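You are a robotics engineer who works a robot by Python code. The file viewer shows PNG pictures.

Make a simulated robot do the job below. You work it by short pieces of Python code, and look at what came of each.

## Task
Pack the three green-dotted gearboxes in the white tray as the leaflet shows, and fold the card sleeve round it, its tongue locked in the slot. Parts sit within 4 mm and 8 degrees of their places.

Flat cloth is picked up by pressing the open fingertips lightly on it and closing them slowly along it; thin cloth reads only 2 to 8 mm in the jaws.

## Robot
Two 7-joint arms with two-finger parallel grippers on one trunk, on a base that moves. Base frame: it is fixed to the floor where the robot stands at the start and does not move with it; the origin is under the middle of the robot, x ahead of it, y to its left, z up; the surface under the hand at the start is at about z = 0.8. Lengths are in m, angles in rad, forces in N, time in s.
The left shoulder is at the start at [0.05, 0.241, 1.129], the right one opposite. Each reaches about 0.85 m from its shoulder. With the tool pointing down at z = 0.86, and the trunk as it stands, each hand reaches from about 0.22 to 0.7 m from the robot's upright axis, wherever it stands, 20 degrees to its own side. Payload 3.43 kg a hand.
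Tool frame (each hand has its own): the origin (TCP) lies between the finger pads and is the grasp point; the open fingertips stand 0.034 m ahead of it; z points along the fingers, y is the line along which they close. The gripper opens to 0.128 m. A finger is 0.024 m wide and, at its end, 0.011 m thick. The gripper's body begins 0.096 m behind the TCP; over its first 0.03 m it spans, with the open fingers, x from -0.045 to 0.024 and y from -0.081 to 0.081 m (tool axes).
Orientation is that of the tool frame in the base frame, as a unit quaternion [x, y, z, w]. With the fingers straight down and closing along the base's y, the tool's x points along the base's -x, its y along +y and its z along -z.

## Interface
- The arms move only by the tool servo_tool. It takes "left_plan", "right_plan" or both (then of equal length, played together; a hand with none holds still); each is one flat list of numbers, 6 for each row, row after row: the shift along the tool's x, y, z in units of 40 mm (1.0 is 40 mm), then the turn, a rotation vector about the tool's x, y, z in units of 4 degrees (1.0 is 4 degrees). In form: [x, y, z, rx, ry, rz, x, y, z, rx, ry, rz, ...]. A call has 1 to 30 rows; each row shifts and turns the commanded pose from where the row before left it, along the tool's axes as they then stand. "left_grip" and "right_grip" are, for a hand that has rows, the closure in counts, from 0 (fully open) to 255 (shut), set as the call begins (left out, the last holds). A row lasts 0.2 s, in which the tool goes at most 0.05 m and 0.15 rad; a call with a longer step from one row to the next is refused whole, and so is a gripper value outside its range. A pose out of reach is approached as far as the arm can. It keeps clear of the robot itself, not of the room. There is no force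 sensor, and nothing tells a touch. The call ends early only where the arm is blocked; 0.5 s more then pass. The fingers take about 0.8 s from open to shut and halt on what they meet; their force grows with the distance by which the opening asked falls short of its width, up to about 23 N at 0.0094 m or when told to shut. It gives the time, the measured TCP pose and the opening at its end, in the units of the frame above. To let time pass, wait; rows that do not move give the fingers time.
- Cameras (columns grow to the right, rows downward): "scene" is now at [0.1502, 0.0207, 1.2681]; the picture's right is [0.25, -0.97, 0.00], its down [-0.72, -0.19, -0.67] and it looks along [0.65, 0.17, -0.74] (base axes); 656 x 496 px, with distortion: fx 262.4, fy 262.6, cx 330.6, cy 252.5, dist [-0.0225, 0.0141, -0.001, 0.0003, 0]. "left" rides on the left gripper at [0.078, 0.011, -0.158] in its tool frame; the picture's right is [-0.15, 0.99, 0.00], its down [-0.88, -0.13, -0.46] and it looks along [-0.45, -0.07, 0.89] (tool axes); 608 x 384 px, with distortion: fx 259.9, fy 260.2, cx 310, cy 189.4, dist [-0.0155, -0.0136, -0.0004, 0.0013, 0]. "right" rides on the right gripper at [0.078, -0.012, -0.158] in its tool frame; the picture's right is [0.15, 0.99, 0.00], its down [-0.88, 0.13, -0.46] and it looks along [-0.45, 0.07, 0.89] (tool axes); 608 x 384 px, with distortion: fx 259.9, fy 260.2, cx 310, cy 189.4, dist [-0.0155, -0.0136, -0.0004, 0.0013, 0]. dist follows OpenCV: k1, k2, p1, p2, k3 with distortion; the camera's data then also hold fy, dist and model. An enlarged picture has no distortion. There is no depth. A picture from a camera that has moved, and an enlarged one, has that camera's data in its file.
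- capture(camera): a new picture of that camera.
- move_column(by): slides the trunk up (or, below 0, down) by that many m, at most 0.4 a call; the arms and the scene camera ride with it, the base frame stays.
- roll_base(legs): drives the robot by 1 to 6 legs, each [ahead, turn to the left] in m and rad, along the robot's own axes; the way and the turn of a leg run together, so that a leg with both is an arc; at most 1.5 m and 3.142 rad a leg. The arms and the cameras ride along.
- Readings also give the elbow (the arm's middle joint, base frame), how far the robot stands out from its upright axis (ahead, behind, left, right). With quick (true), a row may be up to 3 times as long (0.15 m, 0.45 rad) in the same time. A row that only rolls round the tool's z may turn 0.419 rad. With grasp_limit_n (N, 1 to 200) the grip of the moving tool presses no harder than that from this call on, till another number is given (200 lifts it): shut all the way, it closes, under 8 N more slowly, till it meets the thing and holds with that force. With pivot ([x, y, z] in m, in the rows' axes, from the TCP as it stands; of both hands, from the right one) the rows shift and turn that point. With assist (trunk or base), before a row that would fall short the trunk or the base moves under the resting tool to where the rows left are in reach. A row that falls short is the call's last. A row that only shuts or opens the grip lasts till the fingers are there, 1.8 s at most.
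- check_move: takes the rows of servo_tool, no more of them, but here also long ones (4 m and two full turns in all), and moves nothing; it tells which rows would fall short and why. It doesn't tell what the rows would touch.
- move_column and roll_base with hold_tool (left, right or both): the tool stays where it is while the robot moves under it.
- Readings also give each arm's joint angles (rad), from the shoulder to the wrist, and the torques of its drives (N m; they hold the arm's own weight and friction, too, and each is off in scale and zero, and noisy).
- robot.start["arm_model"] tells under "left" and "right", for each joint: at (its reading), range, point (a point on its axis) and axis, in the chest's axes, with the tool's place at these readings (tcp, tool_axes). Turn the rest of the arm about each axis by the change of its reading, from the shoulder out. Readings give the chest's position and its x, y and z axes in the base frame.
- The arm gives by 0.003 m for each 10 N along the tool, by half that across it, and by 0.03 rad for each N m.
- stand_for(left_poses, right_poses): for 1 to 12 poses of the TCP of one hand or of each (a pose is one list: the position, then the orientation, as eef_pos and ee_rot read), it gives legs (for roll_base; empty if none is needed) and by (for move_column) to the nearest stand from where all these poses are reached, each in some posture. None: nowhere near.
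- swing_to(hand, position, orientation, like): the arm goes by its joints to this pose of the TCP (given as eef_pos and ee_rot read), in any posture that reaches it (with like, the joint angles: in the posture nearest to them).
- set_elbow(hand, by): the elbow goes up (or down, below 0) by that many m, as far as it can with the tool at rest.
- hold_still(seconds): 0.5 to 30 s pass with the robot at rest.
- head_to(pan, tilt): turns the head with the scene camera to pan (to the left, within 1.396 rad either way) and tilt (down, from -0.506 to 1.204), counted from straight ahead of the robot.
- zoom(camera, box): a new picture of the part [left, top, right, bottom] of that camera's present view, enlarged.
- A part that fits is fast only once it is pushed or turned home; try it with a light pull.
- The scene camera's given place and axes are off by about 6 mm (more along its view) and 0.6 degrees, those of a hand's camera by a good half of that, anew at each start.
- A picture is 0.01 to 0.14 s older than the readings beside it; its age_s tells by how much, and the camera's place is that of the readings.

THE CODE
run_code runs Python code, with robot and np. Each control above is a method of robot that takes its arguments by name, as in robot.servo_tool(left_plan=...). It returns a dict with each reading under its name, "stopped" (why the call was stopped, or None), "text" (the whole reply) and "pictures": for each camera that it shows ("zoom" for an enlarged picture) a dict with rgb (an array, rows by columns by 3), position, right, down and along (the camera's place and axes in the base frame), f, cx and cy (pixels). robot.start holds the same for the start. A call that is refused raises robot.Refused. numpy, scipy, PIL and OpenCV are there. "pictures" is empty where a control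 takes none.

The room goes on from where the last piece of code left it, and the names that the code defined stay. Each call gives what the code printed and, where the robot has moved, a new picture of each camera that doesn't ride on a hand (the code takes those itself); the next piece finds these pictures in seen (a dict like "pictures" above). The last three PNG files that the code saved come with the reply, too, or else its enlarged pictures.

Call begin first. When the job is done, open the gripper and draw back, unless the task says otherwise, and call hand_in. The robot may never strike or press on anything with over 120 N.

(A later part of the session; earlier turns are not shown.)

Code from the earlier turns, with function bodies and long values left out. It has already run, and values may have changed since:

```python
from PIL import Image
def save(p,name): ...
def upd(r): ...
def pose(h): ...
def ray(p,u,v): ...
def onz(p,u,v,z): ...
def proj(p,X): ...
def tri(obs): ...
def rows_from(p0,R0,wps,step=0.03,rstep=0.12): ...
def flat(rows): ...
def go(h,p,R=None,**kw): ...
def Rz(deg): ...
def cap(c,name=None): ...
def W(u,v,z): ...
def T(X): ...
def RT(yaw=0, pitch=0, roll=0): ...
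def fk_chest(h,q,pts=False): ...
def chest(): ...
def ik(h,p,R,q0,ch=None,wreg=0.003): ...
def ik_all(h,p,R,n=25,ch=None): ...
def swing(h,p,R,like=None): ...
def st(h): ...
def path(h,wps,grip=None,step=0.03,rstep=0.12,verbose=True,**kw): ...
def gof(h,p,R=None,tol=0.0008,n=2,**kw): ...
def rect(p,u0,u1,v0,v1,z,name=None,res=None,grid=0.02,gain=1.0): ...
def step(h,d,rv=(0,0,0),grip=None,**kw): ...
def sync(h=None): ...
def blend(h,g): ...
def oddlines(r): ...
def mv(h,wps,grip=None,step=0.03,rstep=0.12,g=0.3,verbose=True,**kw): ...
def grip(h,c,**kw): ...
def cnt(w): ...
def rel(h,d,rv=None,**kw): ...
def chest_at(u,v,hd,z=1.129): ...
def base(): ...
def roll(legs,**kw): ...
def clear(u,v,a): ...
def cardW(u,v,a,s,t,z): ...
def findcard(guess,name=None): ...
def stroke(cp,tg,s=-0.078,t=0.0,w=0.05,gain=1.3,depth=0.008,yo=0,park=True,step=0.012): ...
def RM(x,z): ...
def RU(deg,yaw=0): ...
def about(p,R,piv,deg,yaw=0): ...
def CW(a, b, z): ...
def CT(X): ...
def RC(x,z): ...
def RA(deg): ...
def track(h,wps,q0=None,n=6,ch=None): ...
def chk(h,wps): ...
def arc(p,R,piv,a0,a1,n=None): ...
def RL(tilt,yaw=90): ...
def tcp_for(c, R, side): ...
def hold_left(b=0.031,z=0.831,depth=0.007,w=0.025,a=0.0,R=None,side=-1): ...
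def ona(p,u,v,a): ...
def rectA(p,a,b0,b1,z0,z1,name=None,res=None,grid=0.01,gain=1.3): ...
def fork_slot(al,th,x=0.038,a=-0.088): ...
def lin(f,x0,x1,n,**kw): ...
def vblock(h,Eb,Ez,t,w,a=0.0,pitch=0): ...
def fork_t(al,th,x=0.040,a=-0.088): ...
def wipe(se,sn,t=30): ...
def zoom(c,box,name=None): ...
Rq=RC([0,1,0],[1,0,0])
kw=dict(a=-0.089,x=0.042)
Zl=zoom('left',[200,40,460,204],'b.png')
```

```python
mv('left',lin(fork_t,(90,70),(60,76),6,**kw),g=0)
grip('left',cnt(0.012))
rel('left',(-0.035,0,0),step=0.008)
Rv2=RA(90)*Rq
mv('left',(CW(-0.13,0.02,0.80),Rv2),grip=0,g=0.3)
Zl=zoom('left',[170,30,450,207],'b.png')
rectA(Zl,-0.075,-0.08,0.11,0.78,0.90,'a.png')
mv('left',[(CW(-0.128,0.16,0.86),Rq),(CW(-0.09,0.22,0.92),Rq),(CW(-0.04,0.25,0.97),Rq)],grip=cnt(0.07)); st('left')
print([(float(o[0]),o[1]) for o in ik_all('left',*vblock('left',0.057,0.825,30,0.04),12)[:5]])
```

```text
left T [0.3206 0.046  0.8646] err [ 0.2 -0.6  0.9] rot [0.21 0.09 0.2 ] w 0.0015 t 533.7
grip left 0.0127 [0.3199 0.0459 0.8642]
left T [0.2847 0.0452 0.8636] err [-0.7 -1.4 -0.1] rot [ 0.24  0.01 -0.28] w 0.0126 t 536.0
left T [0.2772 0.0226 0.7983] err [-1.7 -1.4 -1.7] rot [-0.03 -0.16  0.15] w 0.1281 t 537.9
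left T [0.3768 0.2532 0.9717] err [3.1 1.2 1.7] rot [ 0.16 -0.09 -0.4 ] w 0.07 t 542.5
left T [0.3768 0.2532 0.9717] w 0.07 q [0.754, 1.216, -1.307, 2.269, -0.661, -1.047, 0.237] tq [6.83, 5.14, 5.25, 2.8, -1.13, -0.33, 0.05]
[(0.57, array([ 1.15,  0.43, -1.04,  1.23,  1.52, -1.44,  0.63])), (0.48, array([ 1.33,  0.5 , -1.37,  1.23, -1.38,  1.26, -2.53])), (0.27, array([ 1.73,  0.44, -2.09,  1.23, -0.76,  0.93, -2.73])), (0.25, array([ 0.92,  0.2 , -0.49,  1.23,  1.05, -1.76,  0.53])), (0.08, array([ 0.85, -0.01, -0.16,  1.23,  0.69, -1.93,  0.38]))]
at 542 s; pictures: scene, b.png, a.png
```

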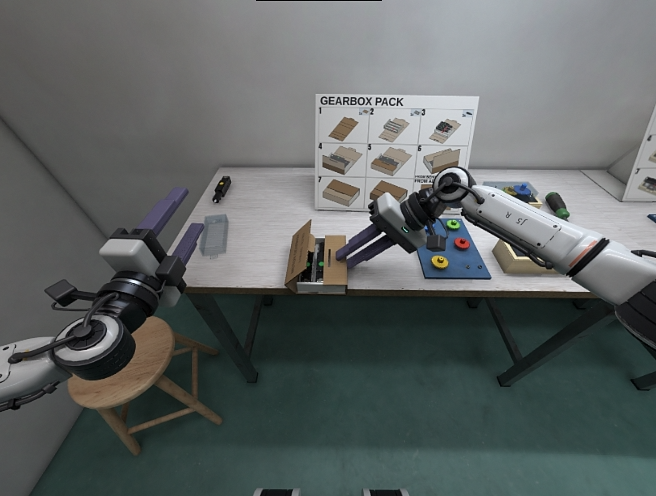

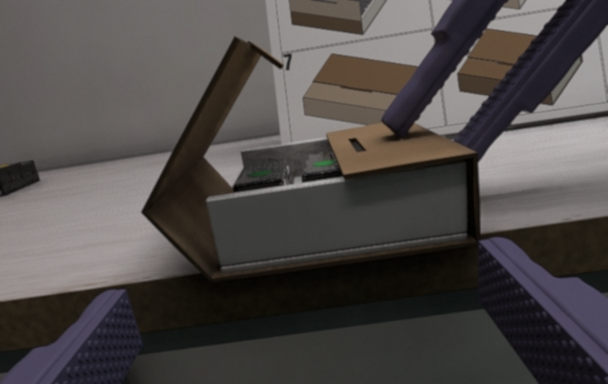

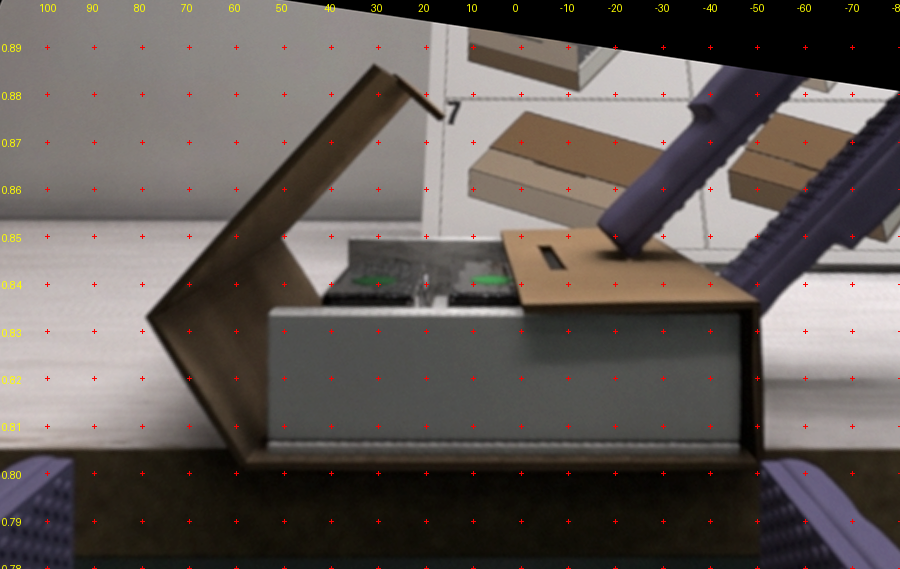

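```python
swing('left',*vblock('left',0.26,0.94,30,0.07,a=-0.03),like=[1.35,0.8,-1.1,1.45,1.65,-1.65,0.65]); sync('left')
mv('left',vblock('left',0.14,0.88,40,0.085),grip=cnt(0.085),g=0.5)
mv('left',vblock('left',0.095,0.822,40,0.085),step=0.012,g=0.4); st('left')
Z14=zoom('scene',[260,205,390,303],'a.png')
mv('left',vblock('left',0.075,0.822,40,0.085),step=0.004,g=0)
mv('left',vblock('left',0.064,0.824,40,0.085),step=0.003,g=0); st('left'); st('right')
Zl=zoom('left',[150,40,490,255],'b.png')
Z14=zoom('scene',[270,215,380,298],'c.png')
```

```text
left swung T [0.3827 0.2472 0.9867] err [-0.4412 -1.5221 -0.2449] [ 0.18 -0.03 -0.07] [1.321, 0.826, -0.951, 1.276, 1.766, -1.73, 0.44]
left T [0.4147 0.131  0.934 ] err [3.5 0.6 0.6] rot [-0.22  0.04  0.02] w 0.085 t 547.7
left T [0.4102 0.0854 0.8761] err [-0.1 -0.1  0.7] rot [-0.22  0.04  0.02] w 0.085 t 549.6
left T [0.4102 0.0854 0.8761] w 0.085 q [1.122, 0.545, -1.0, 1.216, 1.714, -1.384, 0.483] tq [14.7, 0.94, 5.47, 2.27, 0.44, 0.42, 0.01]
left T [0.4091 0.0656 0.8746] err [-0.8  0.1 -0.8] rot [-0.22  0.04  0.02] w 0.085 t 551.1
left T [0.409  0.0565 0.8766] err [-0.6  2.  -0.8] rot [ 0.39 -0.05  0.12] w 0.0859 t 552.3
left T [0.409  0.0565 0.8766] w 0.0859 q [1.133, 0.49, -1.018, 1.229, 1.676, -1.361, 0.55] tq [15.46, -1.1, 5.38, 3.24, 0.92, 0.75, 0.01]
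right T [ 0.4101 -0.0647  0.8509] w 0.0251 q [1.168, 0.529, -1.23, 1.244, -1.295, 1.122, -2.615] tq [9.72, 2.79, 2.31, -0.51, -1.07, 0.3, -0.05]
at 552 s; pictures: scene, a.png, b.png, c.png
```

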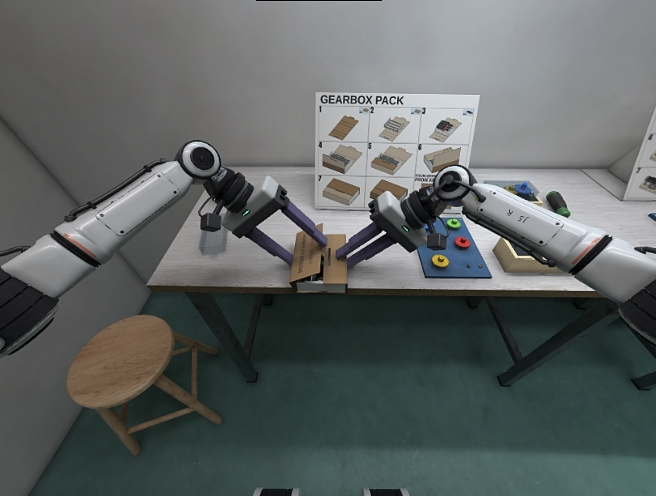

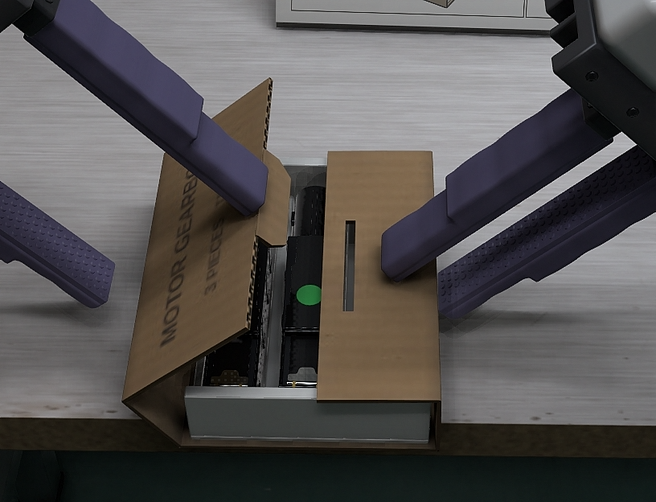

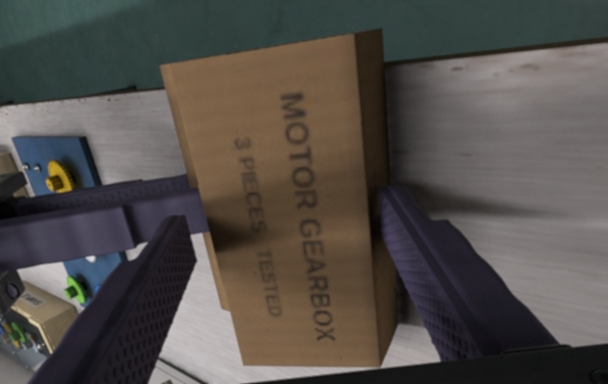

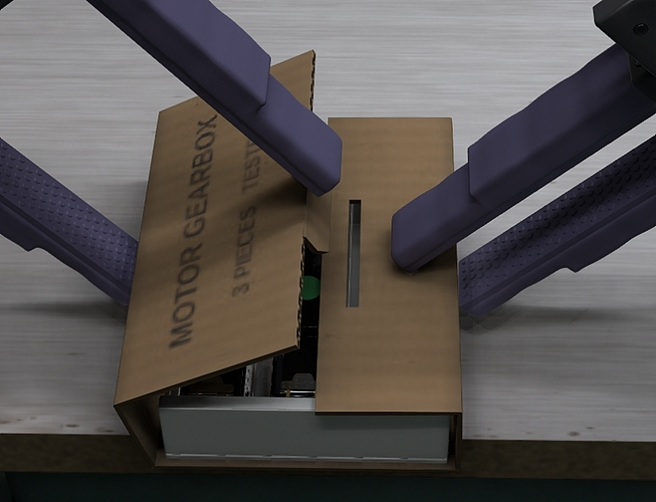

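```python
for uv,a in [((114,403),-0.075),((157,467),-0.075),((300,345),-0.075),((461,412),-0.075),((457,472),-0.075),((329,252),-0.02),((347,307),-0.0275),((359,307),-0.0275)]: print(ona(Z14,*uv,a))
mv('left',vblock('left',0.0605,0.824,40,0.085),step=0.002,g=0)
Z14=zoom('scene',[270,215,380,298],'a.png')
for w in [0.078,0.071,0.064]:
    mv('left',vblock('left',0.0605,0.824,40,w),g=0,verbose=False); r=grip('left',cnt(w))
Z14=zoom('scene',[270,215,380,298],'c.png')
```

```text
[-0.075   0.0677  0.8397]
[-0.075   0.0562  0.8024]
[-0.075   0.0021  0.8735]
[-0.075  -0.0526  0.8395]
[-0.075  -0.0528  0.8041]
[-0.02   -0.0048  0.8601]
[-0.0275 -0.0114  0.8388]
[-0.0275 -0.0158  0.839 ]
left T [0.41   0.0539 0.8778] err [0.4 2.9 0.4] rot [ 0.51 -0.03  0.23] w 0.0854 t 553.0
grip left 0.0783 [0.4094 0.0573 0.8723]
grip left 0.0713 [0.4097 0.0586 0.871 ]
grip left 0.0649 [0.411  0.0609 0.8692]
at 557 s; pictures: scene, a.png, c.png
```

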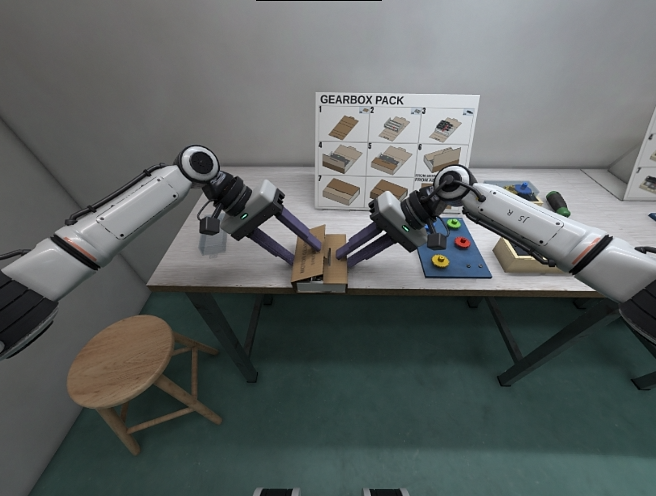

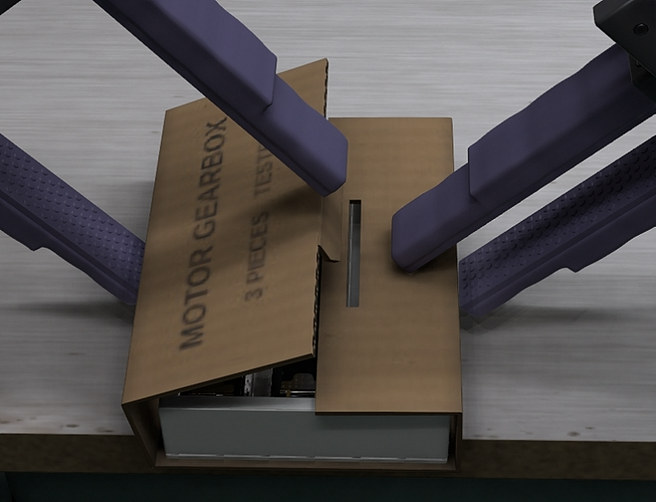

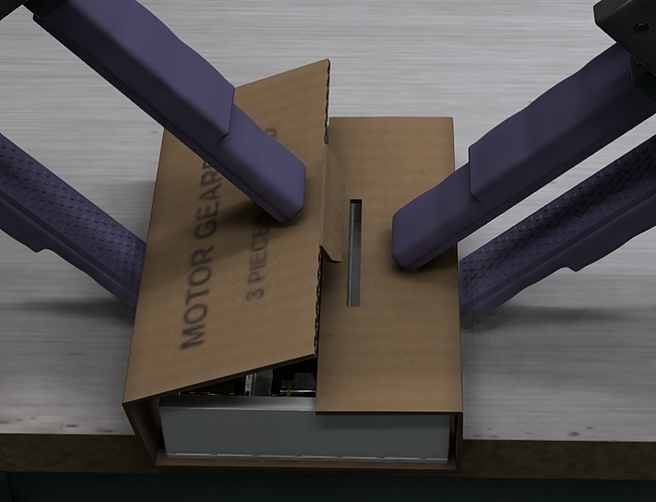

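```python
Eb=0.0575
mv('left',vblock('left',Eb,0.824,40,0.064),step=0.002,g=0)
for w in [0.058,0.052]:
    mv('left',vblock('left',Eb,0.824,40,w),g=0,verbose=False); r=grip('left',cnt(w))
Z14=zoom('scene',[270,215,380,298],'a.png')
for w in [0.047,0.042]:
    mv('left',vblock('left',Eb,0.824,40,w),g=0,verbose=False); r=grip('left',cnt(w))
Z14=zoom('scene',[270,215,380,298],'c.png')
Zr=zoom('right',[260,80,420,181],'b.png')
```

```text
left T [0.4098 0.059  0.8693] err [ 0.2  3.  -1.3] rot [ 0.57 -0.26  0.32] w 0.065 t 557.7
grip left 0.059 [0.4092 0.0617 0.8661]
grip left 0.0534 [0.41   0.063  0.8644]
grip left 0.0477 [0.409  0.0652 0.8629]
grip left 0.0431 [0.4113 0.0667 0.8625]
at 564 s; pictures: scene, a.png, c.png, b.png
```

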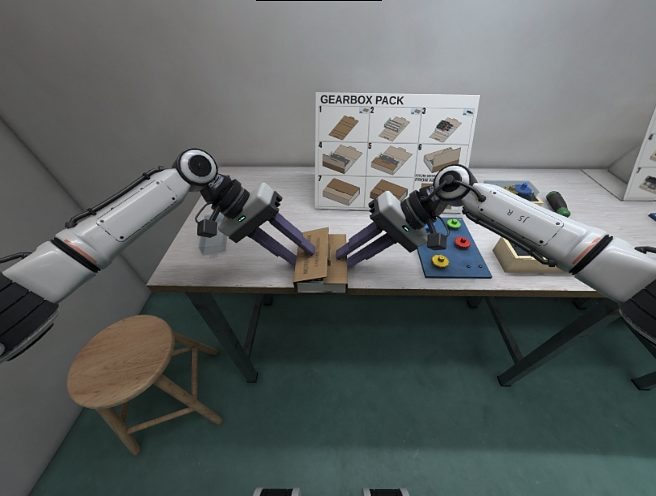

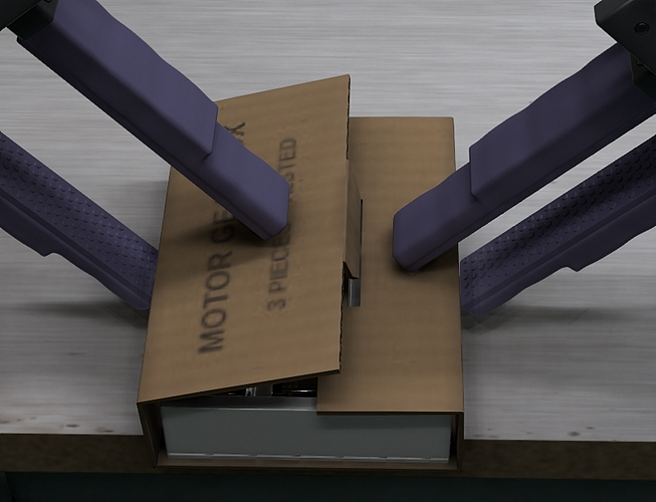

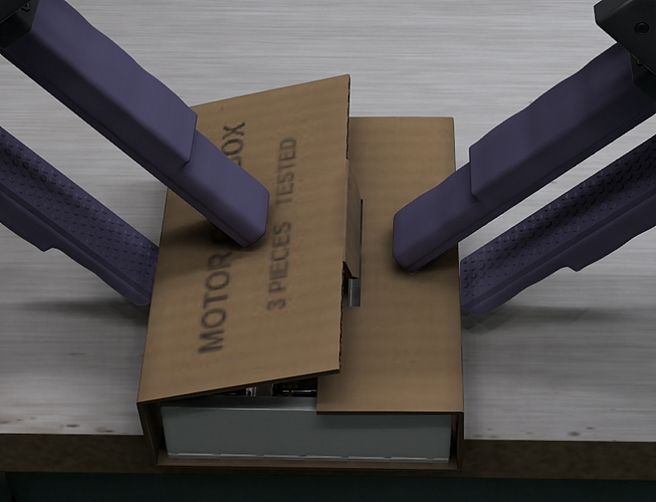

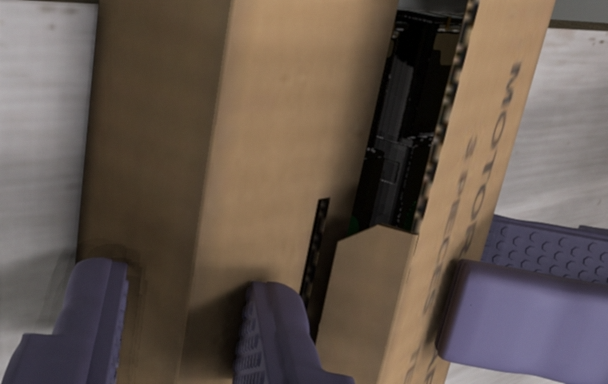

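```python
Eb=0.0582
for w,nm in [(0.038,'a.png'),(0.034,'c.png')]:
    mv('left',vblock('left',Eb,0.824,40,w),g=0,verbose=False); r=grip('left',cnt(w))
    Z14=zoom('scene',[270,215,380,298],nm)
Zr=zoom('right',[260,80,420,181],'b.png'); st('left')
```

```text
grip left 0.0386 [0.4091 0.0692 0.8615]
grip left 0.0349 [0.4106 0.0696 0.8616]
left T [0.4106 0.0696 0.8616] w 0.0349 q [1.103, 0.503, -1.004, 1.197, 1.679, -1.363, 0.494] tq [15.83, -0.35, 5.61, 3.47, 0.92, 0.8, 0.06]
at 567 s; pictures: scene, a.png, c.png, b.png
```

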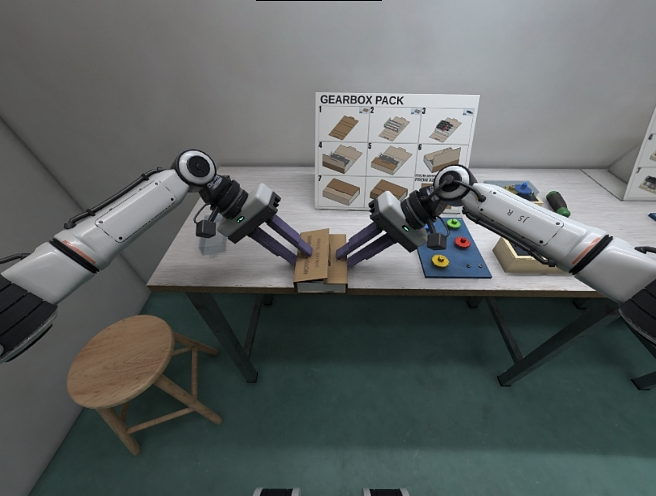

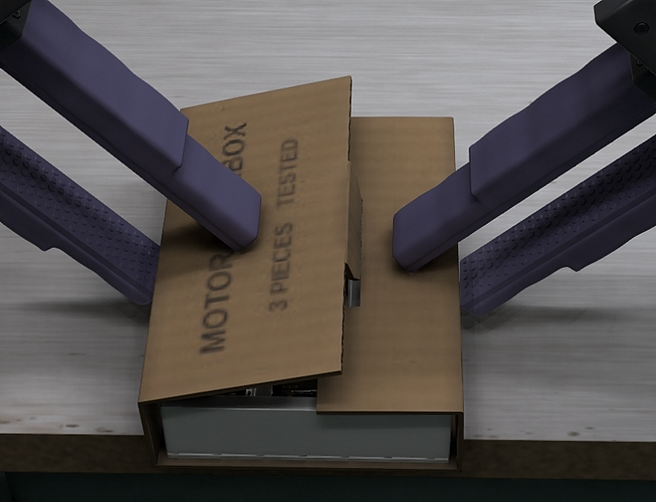

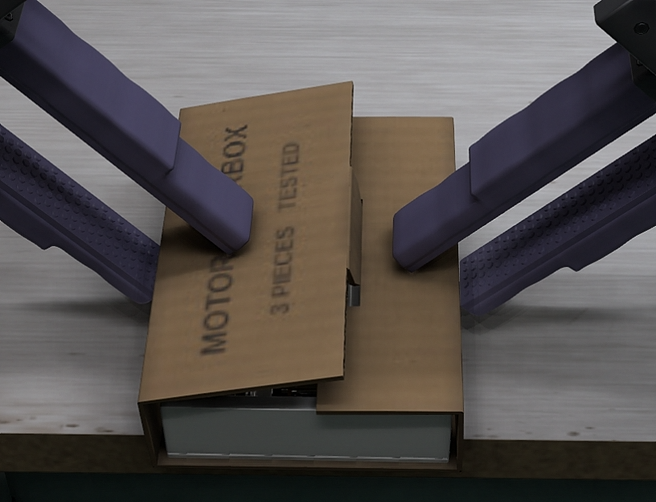

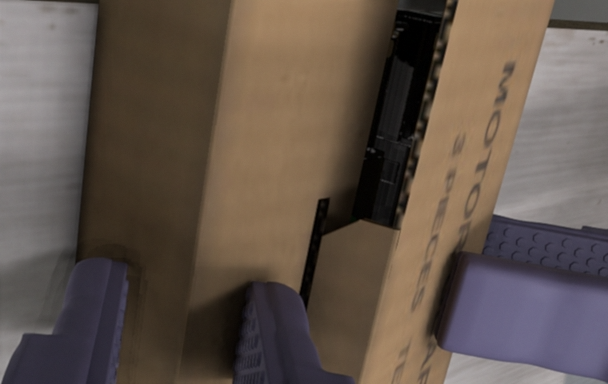

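```python
Eb=0.0598
mv('left',vblock('left',Eb,0.824,40,0.034),g=0)
Z14=zoom('scene',[270,215,380,298],'a.png')
im=Image.fromarray(Z14['rgb']).crop((300,160,420,330)).resize((600,850),Image.LANCZOS); im.save('c.png')
Zr=zoom('right',[290,110,392,174],'b.png'); st('left')
```

```text
left T [0.4106 0.0703 0.8603] err [ 0.6  0.5 -0.7] rot [0.19 0.22 0.05] w 0.0349 t 567.4
left T [0.4106 0.0703 0.8603] w 0.0349 q [1.101, 0.506, -1.004, 1.204, 1.677, -1.361, 0.496] tq [14.93, 0.43, 5.99, 3.22, 1.2, 0.31, -0.03]
at 567 s; pictures: scene, a.png, c.png, b.png
```

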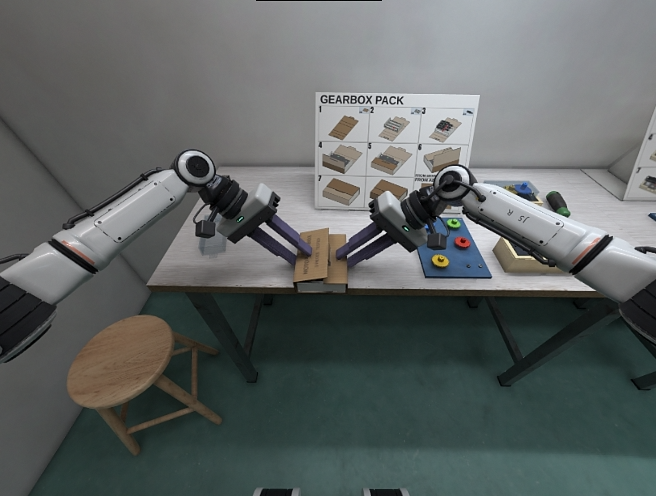

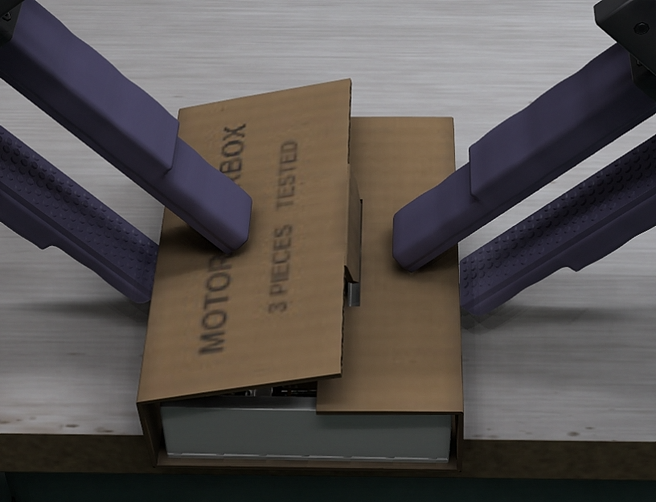

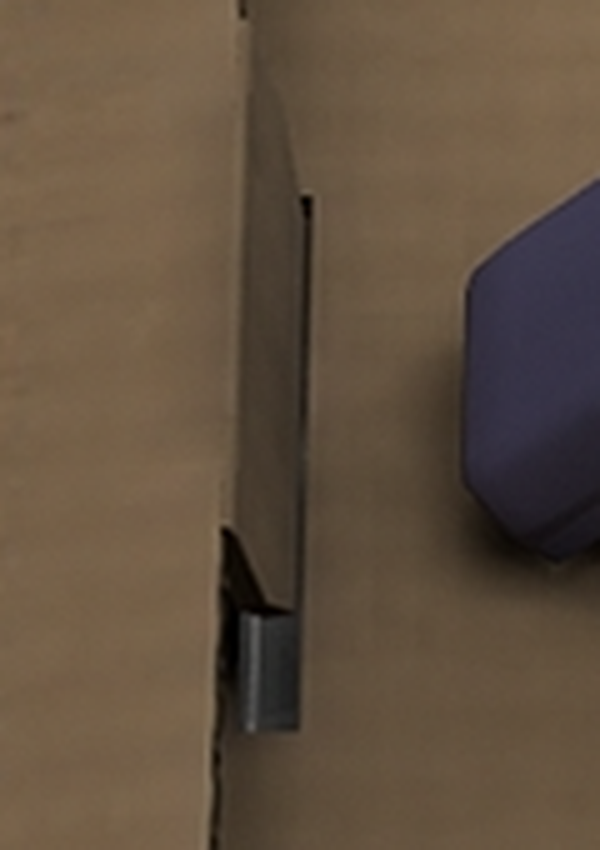

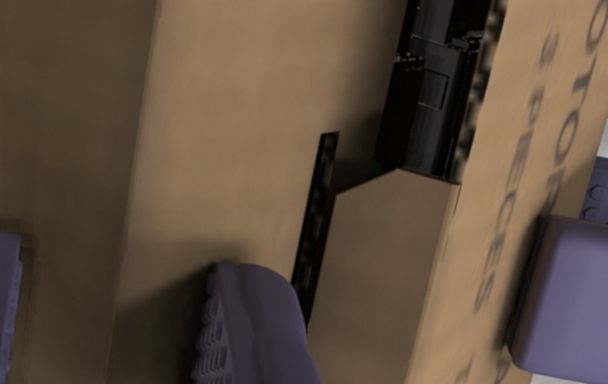

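```python
Eb=0.0612
def crop(p,name,box=(290,150,430,340),k=4.5):
    Image.fromarray(p['rgb']).crop(box).resize((int((box[2]-box[0])*k),int((box[3]-box[1])*k)),Image.LANCZOS).save(name)
mv('left',vblock('left',Eb,0.8225,40,0.034),g=0)
mv('left',vblock('left',Eb,0.8205,40,0.034),g=0)
Z14=zoom('scene',[270,215,380,298],'a.png'); crop(Z14,'c.png')
Zr=zoom('right',[290,110,392,174],'b.png'); st('left')
```

```text
left T [0.4091 0.0722 0.86  ] err [-0.9  0.9  0.5] rot [ 0.03 -0.01  0.01] w 0.0344 t 568.1
left T [0.4098 0.0718 0.8587] err [-0.2  0.5  1.2] rot [-0.07  0.2   0.2 ] w 0.0351 t 568.7
left T [0.4098 0.0718 0.8587] w 0.0351 q [1.094, 0.511, -1.0, 1.206, 1.681, -1.356, 0.487] tq [13.41, 0.91, 5.05, 1.73, 0.21, 0.38, -0.02]
at 569 s; pictures: scene, a.png, c.png, b.png
```

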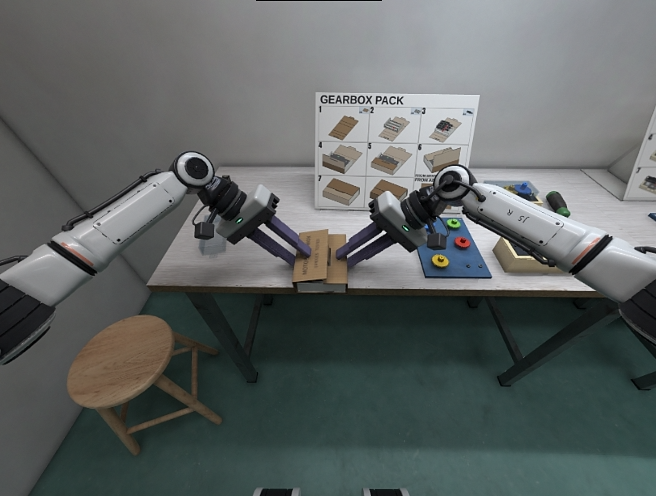

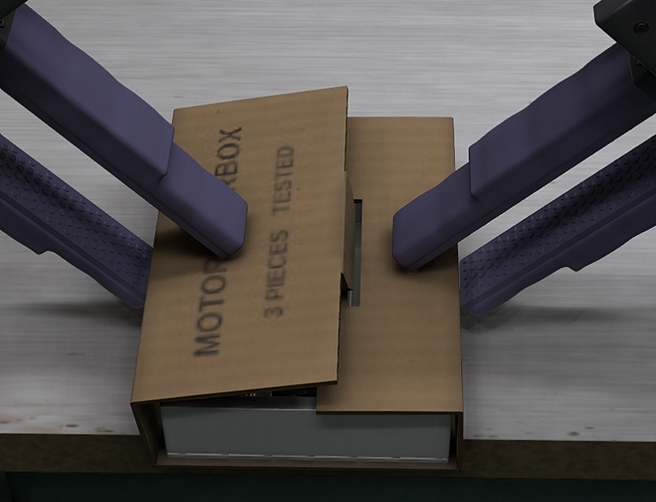

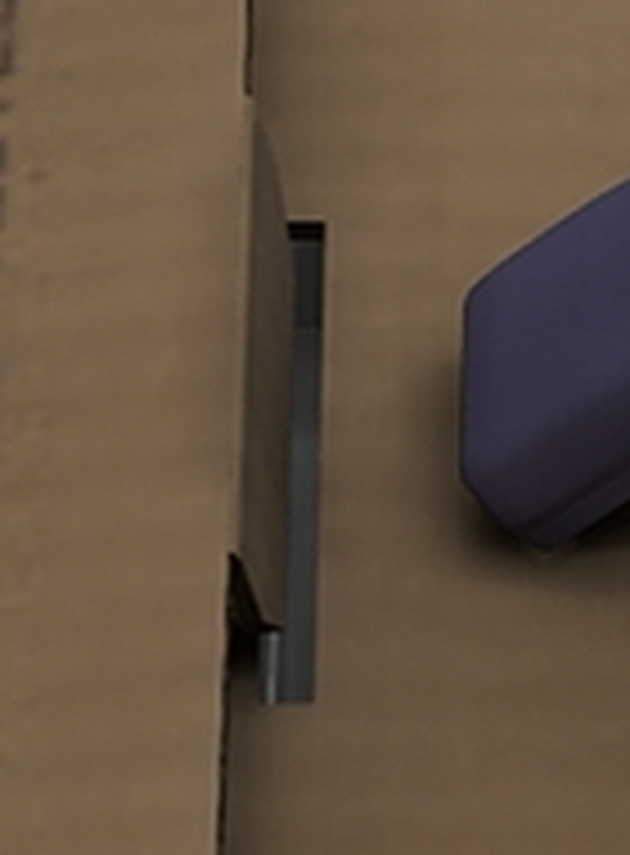

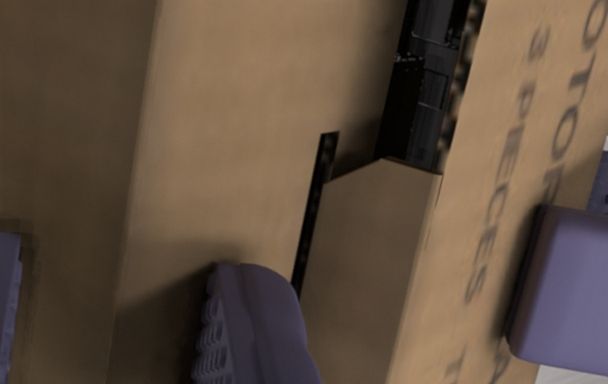

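```python
Eb=0.0598
mv('left',vblock('left',Eb,0.820,40,0.034),g=0)
Z14=zoom('scene',[270,215,380,298]); crop(Z14,'a.png')
mv('left',vblock('left',Eb,0.8175,40,0.034),g=0)
Z14=zoom('scene',[270,215,380,298],'c.png')
Zr=zoom('right',[290,110,392,174],'b.png'); st('left')
```

```text
left T [0.4099 0.0717 0.8587] err [-0.1  1.9  1.7] rot [-0.07  0.2   0.2 ] w 0.0351 t 569.0
left T [0.4095 0.0708 0.8588] err [-0.5  1.   4.3] rot [-0.22  0.04  0.02] w 0.0353 t 569.6
left T [0.4095 0.0708 0.8588] w 0.0353 q [1.091, 0.508, -0.998, 1.203, 1.681, -1.354, 0.482] tq [11.41, 0.26, 3.19, 1.6, -0.32, 0.55, 0.03]
at 570 s; pictures: scene, a.png, c.png, b.png
```

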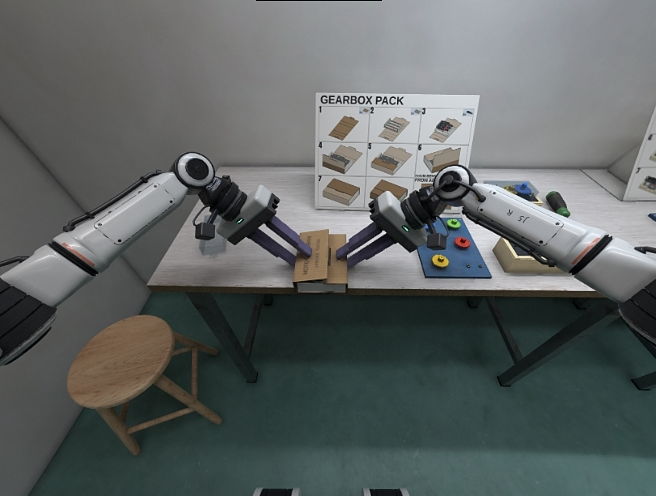

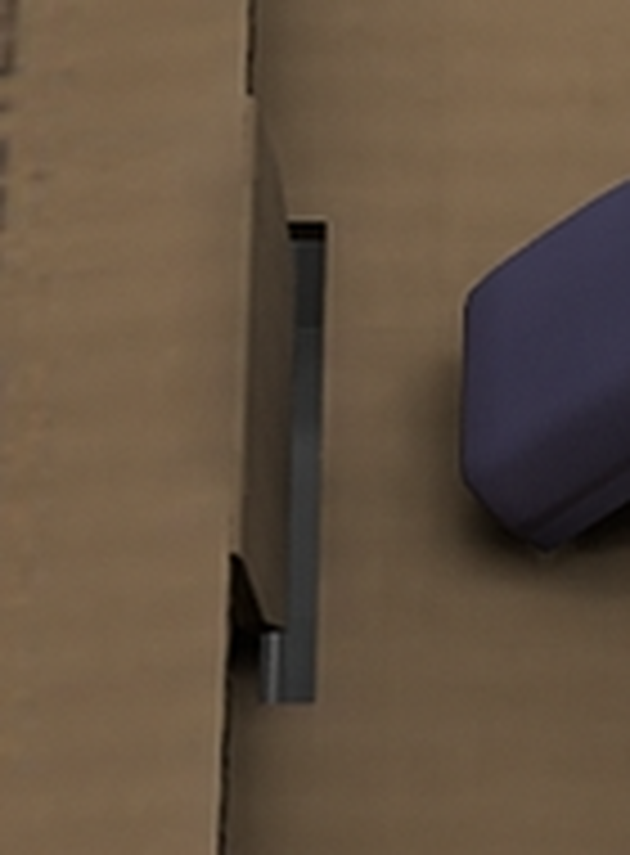

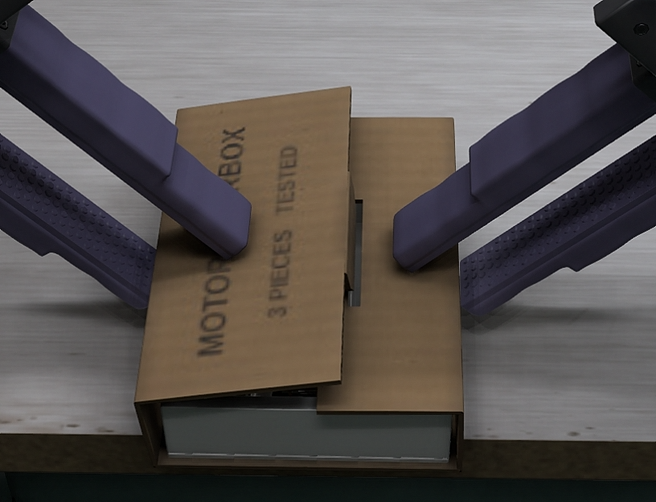

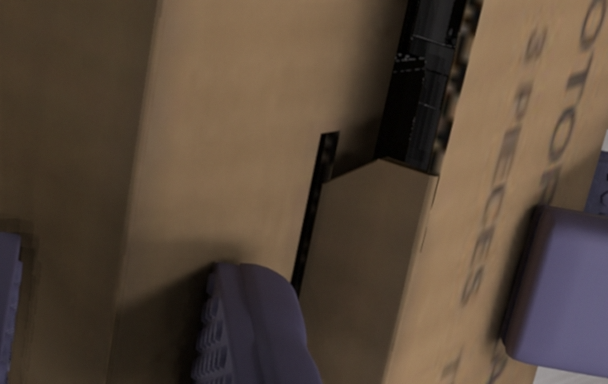

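```python
mv('left',vblock('left',0.0598,0.8232,40,0.034),g=0,step=0.002)
Z14=zoom('scene',[270,215,380,298]); crop(Z14,'a.png')
mv('left',vblock('left',0.0592,0.8215,40,0.034),g=0)
Z14=zoom('scene',[270,215,380,298]); crop(Z14,'c.png')
Zr=zoom('right',[290,110,392,174],'b.png'); st('left')
```

```text
left T [0.4106 0.0719 0.8606] err [0.6 2.1 0.4] rot [0.27 0.09 0.09] w 0.0346 t 570.5
left T [0.411  0.0716 0.8608] err [1.1 2.4 2.3] rot [0.27 0.09 0.09] w 0.0347 t 571.0
left T [0.411  0.0716 0.8608] w 0.0347 q [1.096, 0.508, -0.998, 1.204, 1.676, -1.36, 0.49] tq [14.11, -0.21, 5.23, 2.36, 0.58, 0.66, -0.03]
at 571 s; pictures: scene, a.png, c.png, b.png
```

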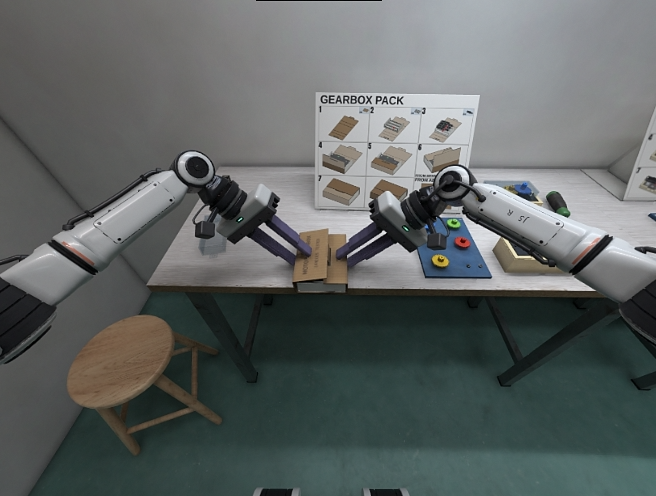

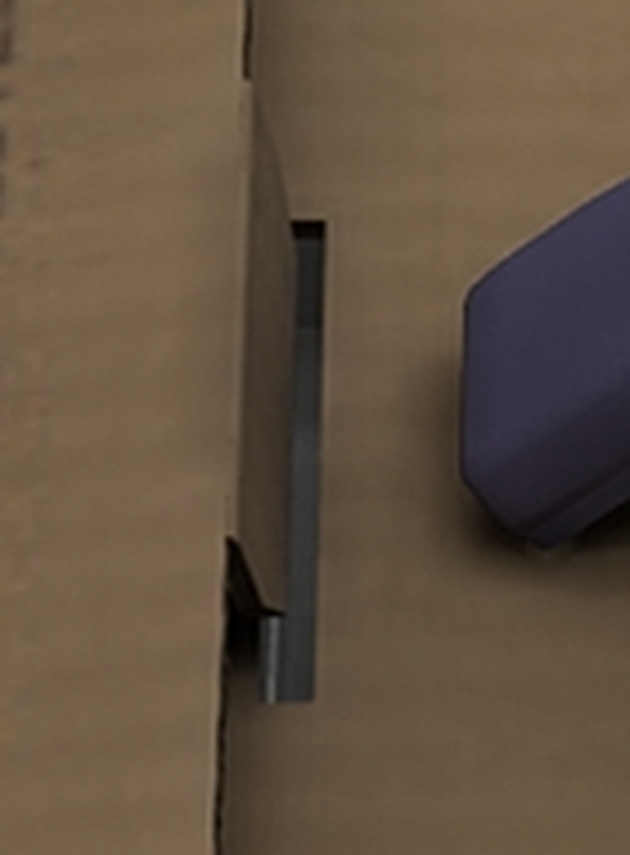

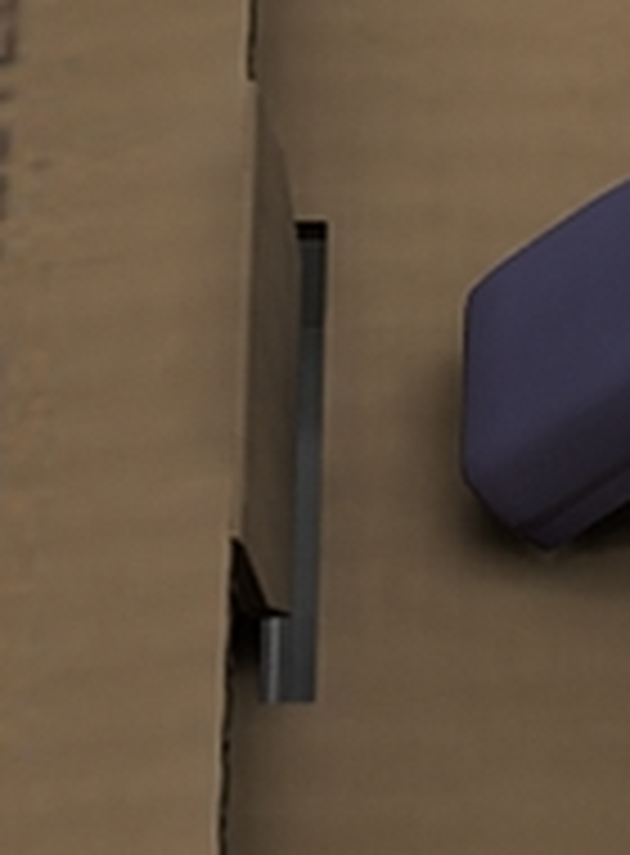

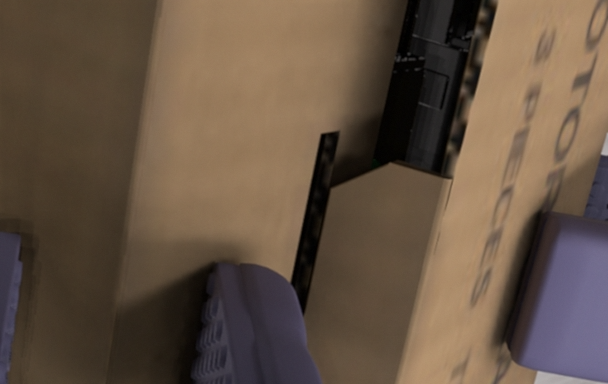

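```python
mv('left',vblock('left',0.0580,0.8212,40,0.034),g=0)
Z14=zoom('scene',[270,215,380,298]); crop(Z14,'a.png')
mv('left',vblock('left',0.0582,0.8185,40,0.034),g=0)
Z14=zoom('scene',[270,215,380,298]); crop(Z14,'c.png')
Zr=zoom('right',[290,110,392,174],'b.png'); st('left')
```

```text
left T [0.4094 0.0701 0.8578] err [-0.5  2.1 -0.4] rot [ 0.24 -0.08  0.28] w 0.035 t 571.6
left T [0.409  0.0707 0.8564] err [-0.9  2.5  0.9] rot [ 0.24 -0.08  0.28] w 0.035 t 572.2
left T [0.409  0.0707 0.8564] w 0.035 q [1.089, 0.506, -1.0, 1.206, 1.672, -1.351, 0.489] tq [13.2, 0.63, 4.55, 2.58, 0.7, 0.05, -0.09]
at 572 s; pictures: scene, a.png, c.png, b.png
```

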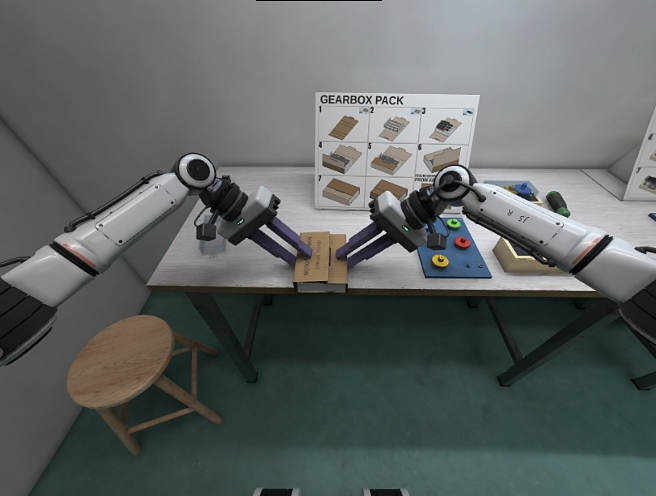

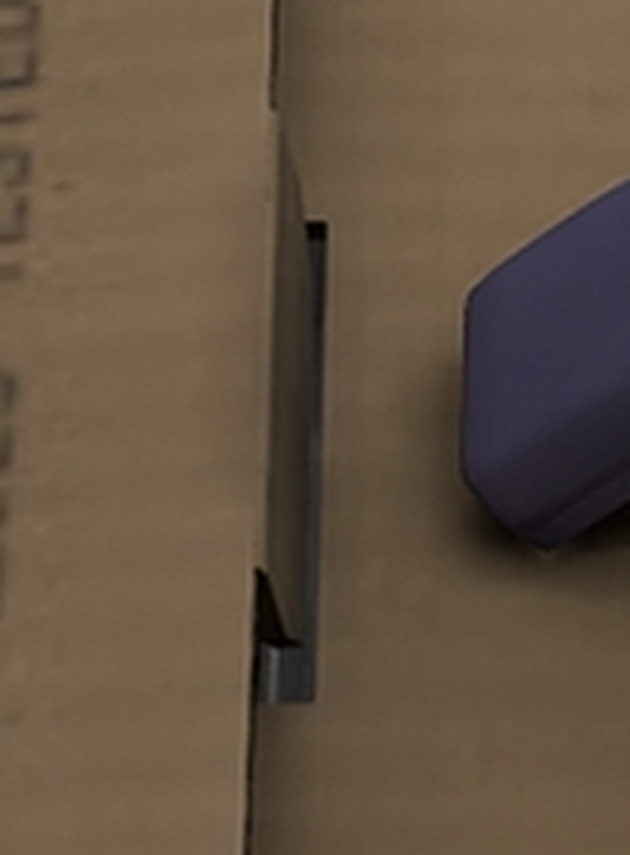

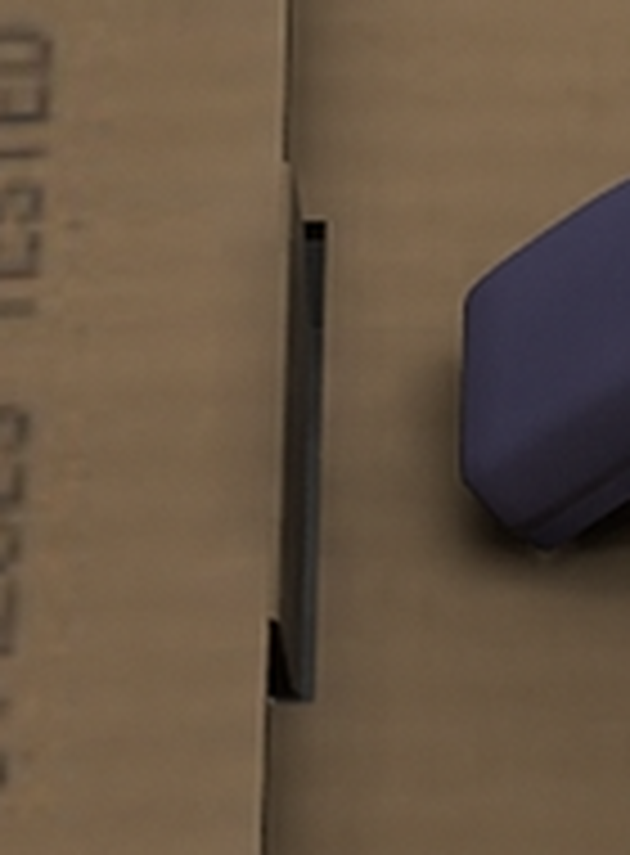

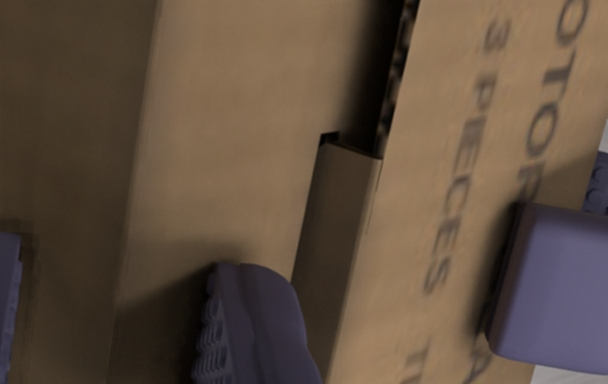

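```python
for ez,nm in [(0.8155,'a.png'),(0.811,'c.png')]:
    mv('left',vblock('left',0.0580,ez,40,0.034),g=0,step=0.0015); st('left')
    Z14=zoom('scene',[270,215,380,298],nm)
Zr=zoom('right',[260,80,420,181],'b.png')
```

```text
left T [0.4093 0.0688 0.8533] err [-0.6  0.8  0.8] rot [-0.02 -0.06  0.53] w 0.0342 t 573.2
left T [0.4093 0.0688 0.8533] w 0.0342 q [1.084, 0.508, -1.0, 1.211, 1.669, -1.344, 0.49] tq [12.9, 0.09, 4.28, 2.61, 0.63, 0.02, -0.06]
left T [0.4091 0.0701 0.8539] err [-0.8  2.1  5.9] rot [-0.55 -0.29  0.28] w 0.0351 t 574.0
left T [0.4091 0.0701 0.8539] w 0.0351 q [1.077, 0.508, -0.995, 1.208, 1.674, -1.339, 0.482] tq [10.3, 1.5, 2.34, 1.47, -0.43, -0.35, -0.07]
at 574 s; pictures: scene, a.png, c.png, b.png
```

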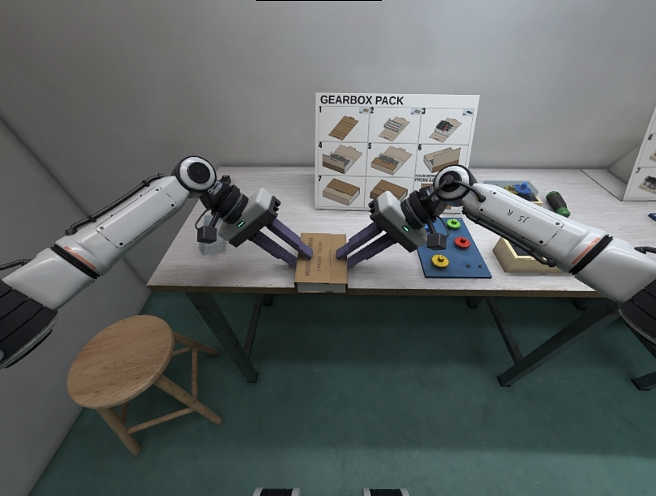

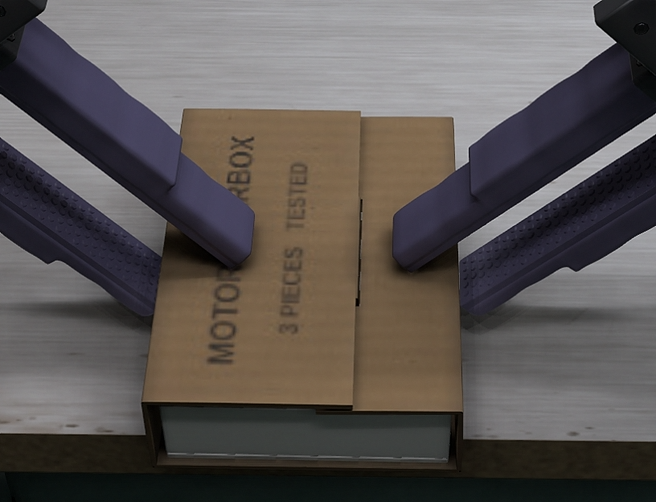

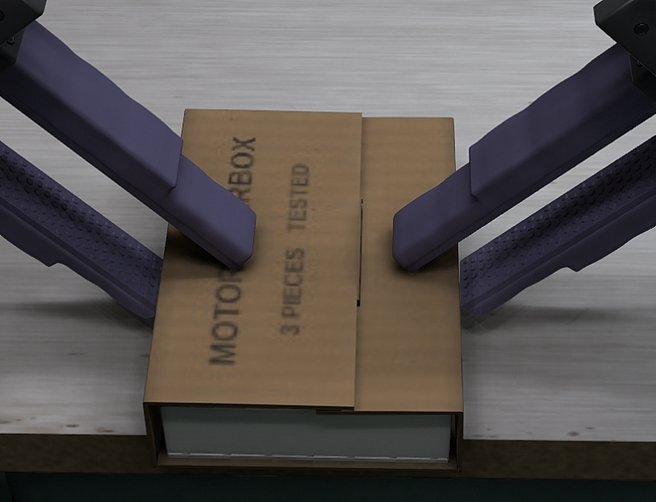

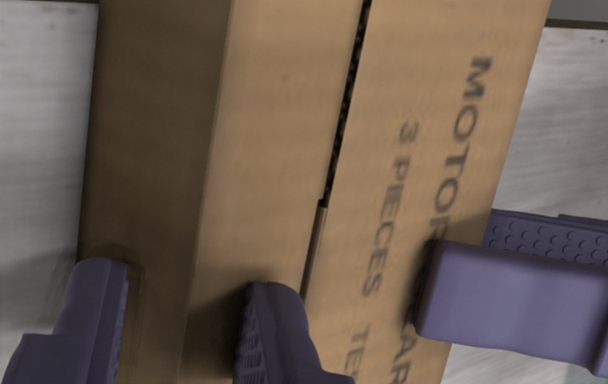

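```python
mv('left',vblock('left',0.0575,0.809,40,0.034),g=0,step=0.002)
upd(robot.hold_still(seconds=1))
mv('left',vblock('left',0.0585,0.8165,40,0.034),g=0,step=0.002)
mv('left',vblock('left',0.0595,0.826,40,0.034),g=0,step=0.002)
Z14=zoom('scene',[270,215,380,298],'a.png')
mv('left',vblock('left',0.075,0.835,40,0.034),g=0,step=0.002)
mv('left',vblock('left',0.085,0.87,40,0.034),g=0.4,step=0.01)
Z14=zoom('scene',[270,215,380,298],'c.png')
Zr=zoom('right',[260,80,420,181],'b.png')
```

```text
left T [0.409  0.0702 0.8536] err [-0.9  2.7  7.6] rot [-0.82 -0.34  0.33] w 0.0352 t 574.6
left T [0.4087 0.0698 0.8551] err [-1.2  1.3  1.6] rot [-0.25 -0.09  0.31] w 0.0346 t 576.7
left T [0.409  0.0724 0.8635] err [-1.   2.9  0.5] rot [0.16 0.08 0.34] w 0.0344 t 578.0
left T [0.4099 0.0866 0.8734] err [-0.3  1.6  1.4] rot [0.15 0.04 0.23] w 0.034 t 580.1
left T [0.4094 0.0979 0.9061] err [-1.1  2.9 -0.9] rot [ 0.13 -0.06  0.27] w 0.034 t 581.3
at 581 s; pictures: scene, a.png, c.png, b.png
```

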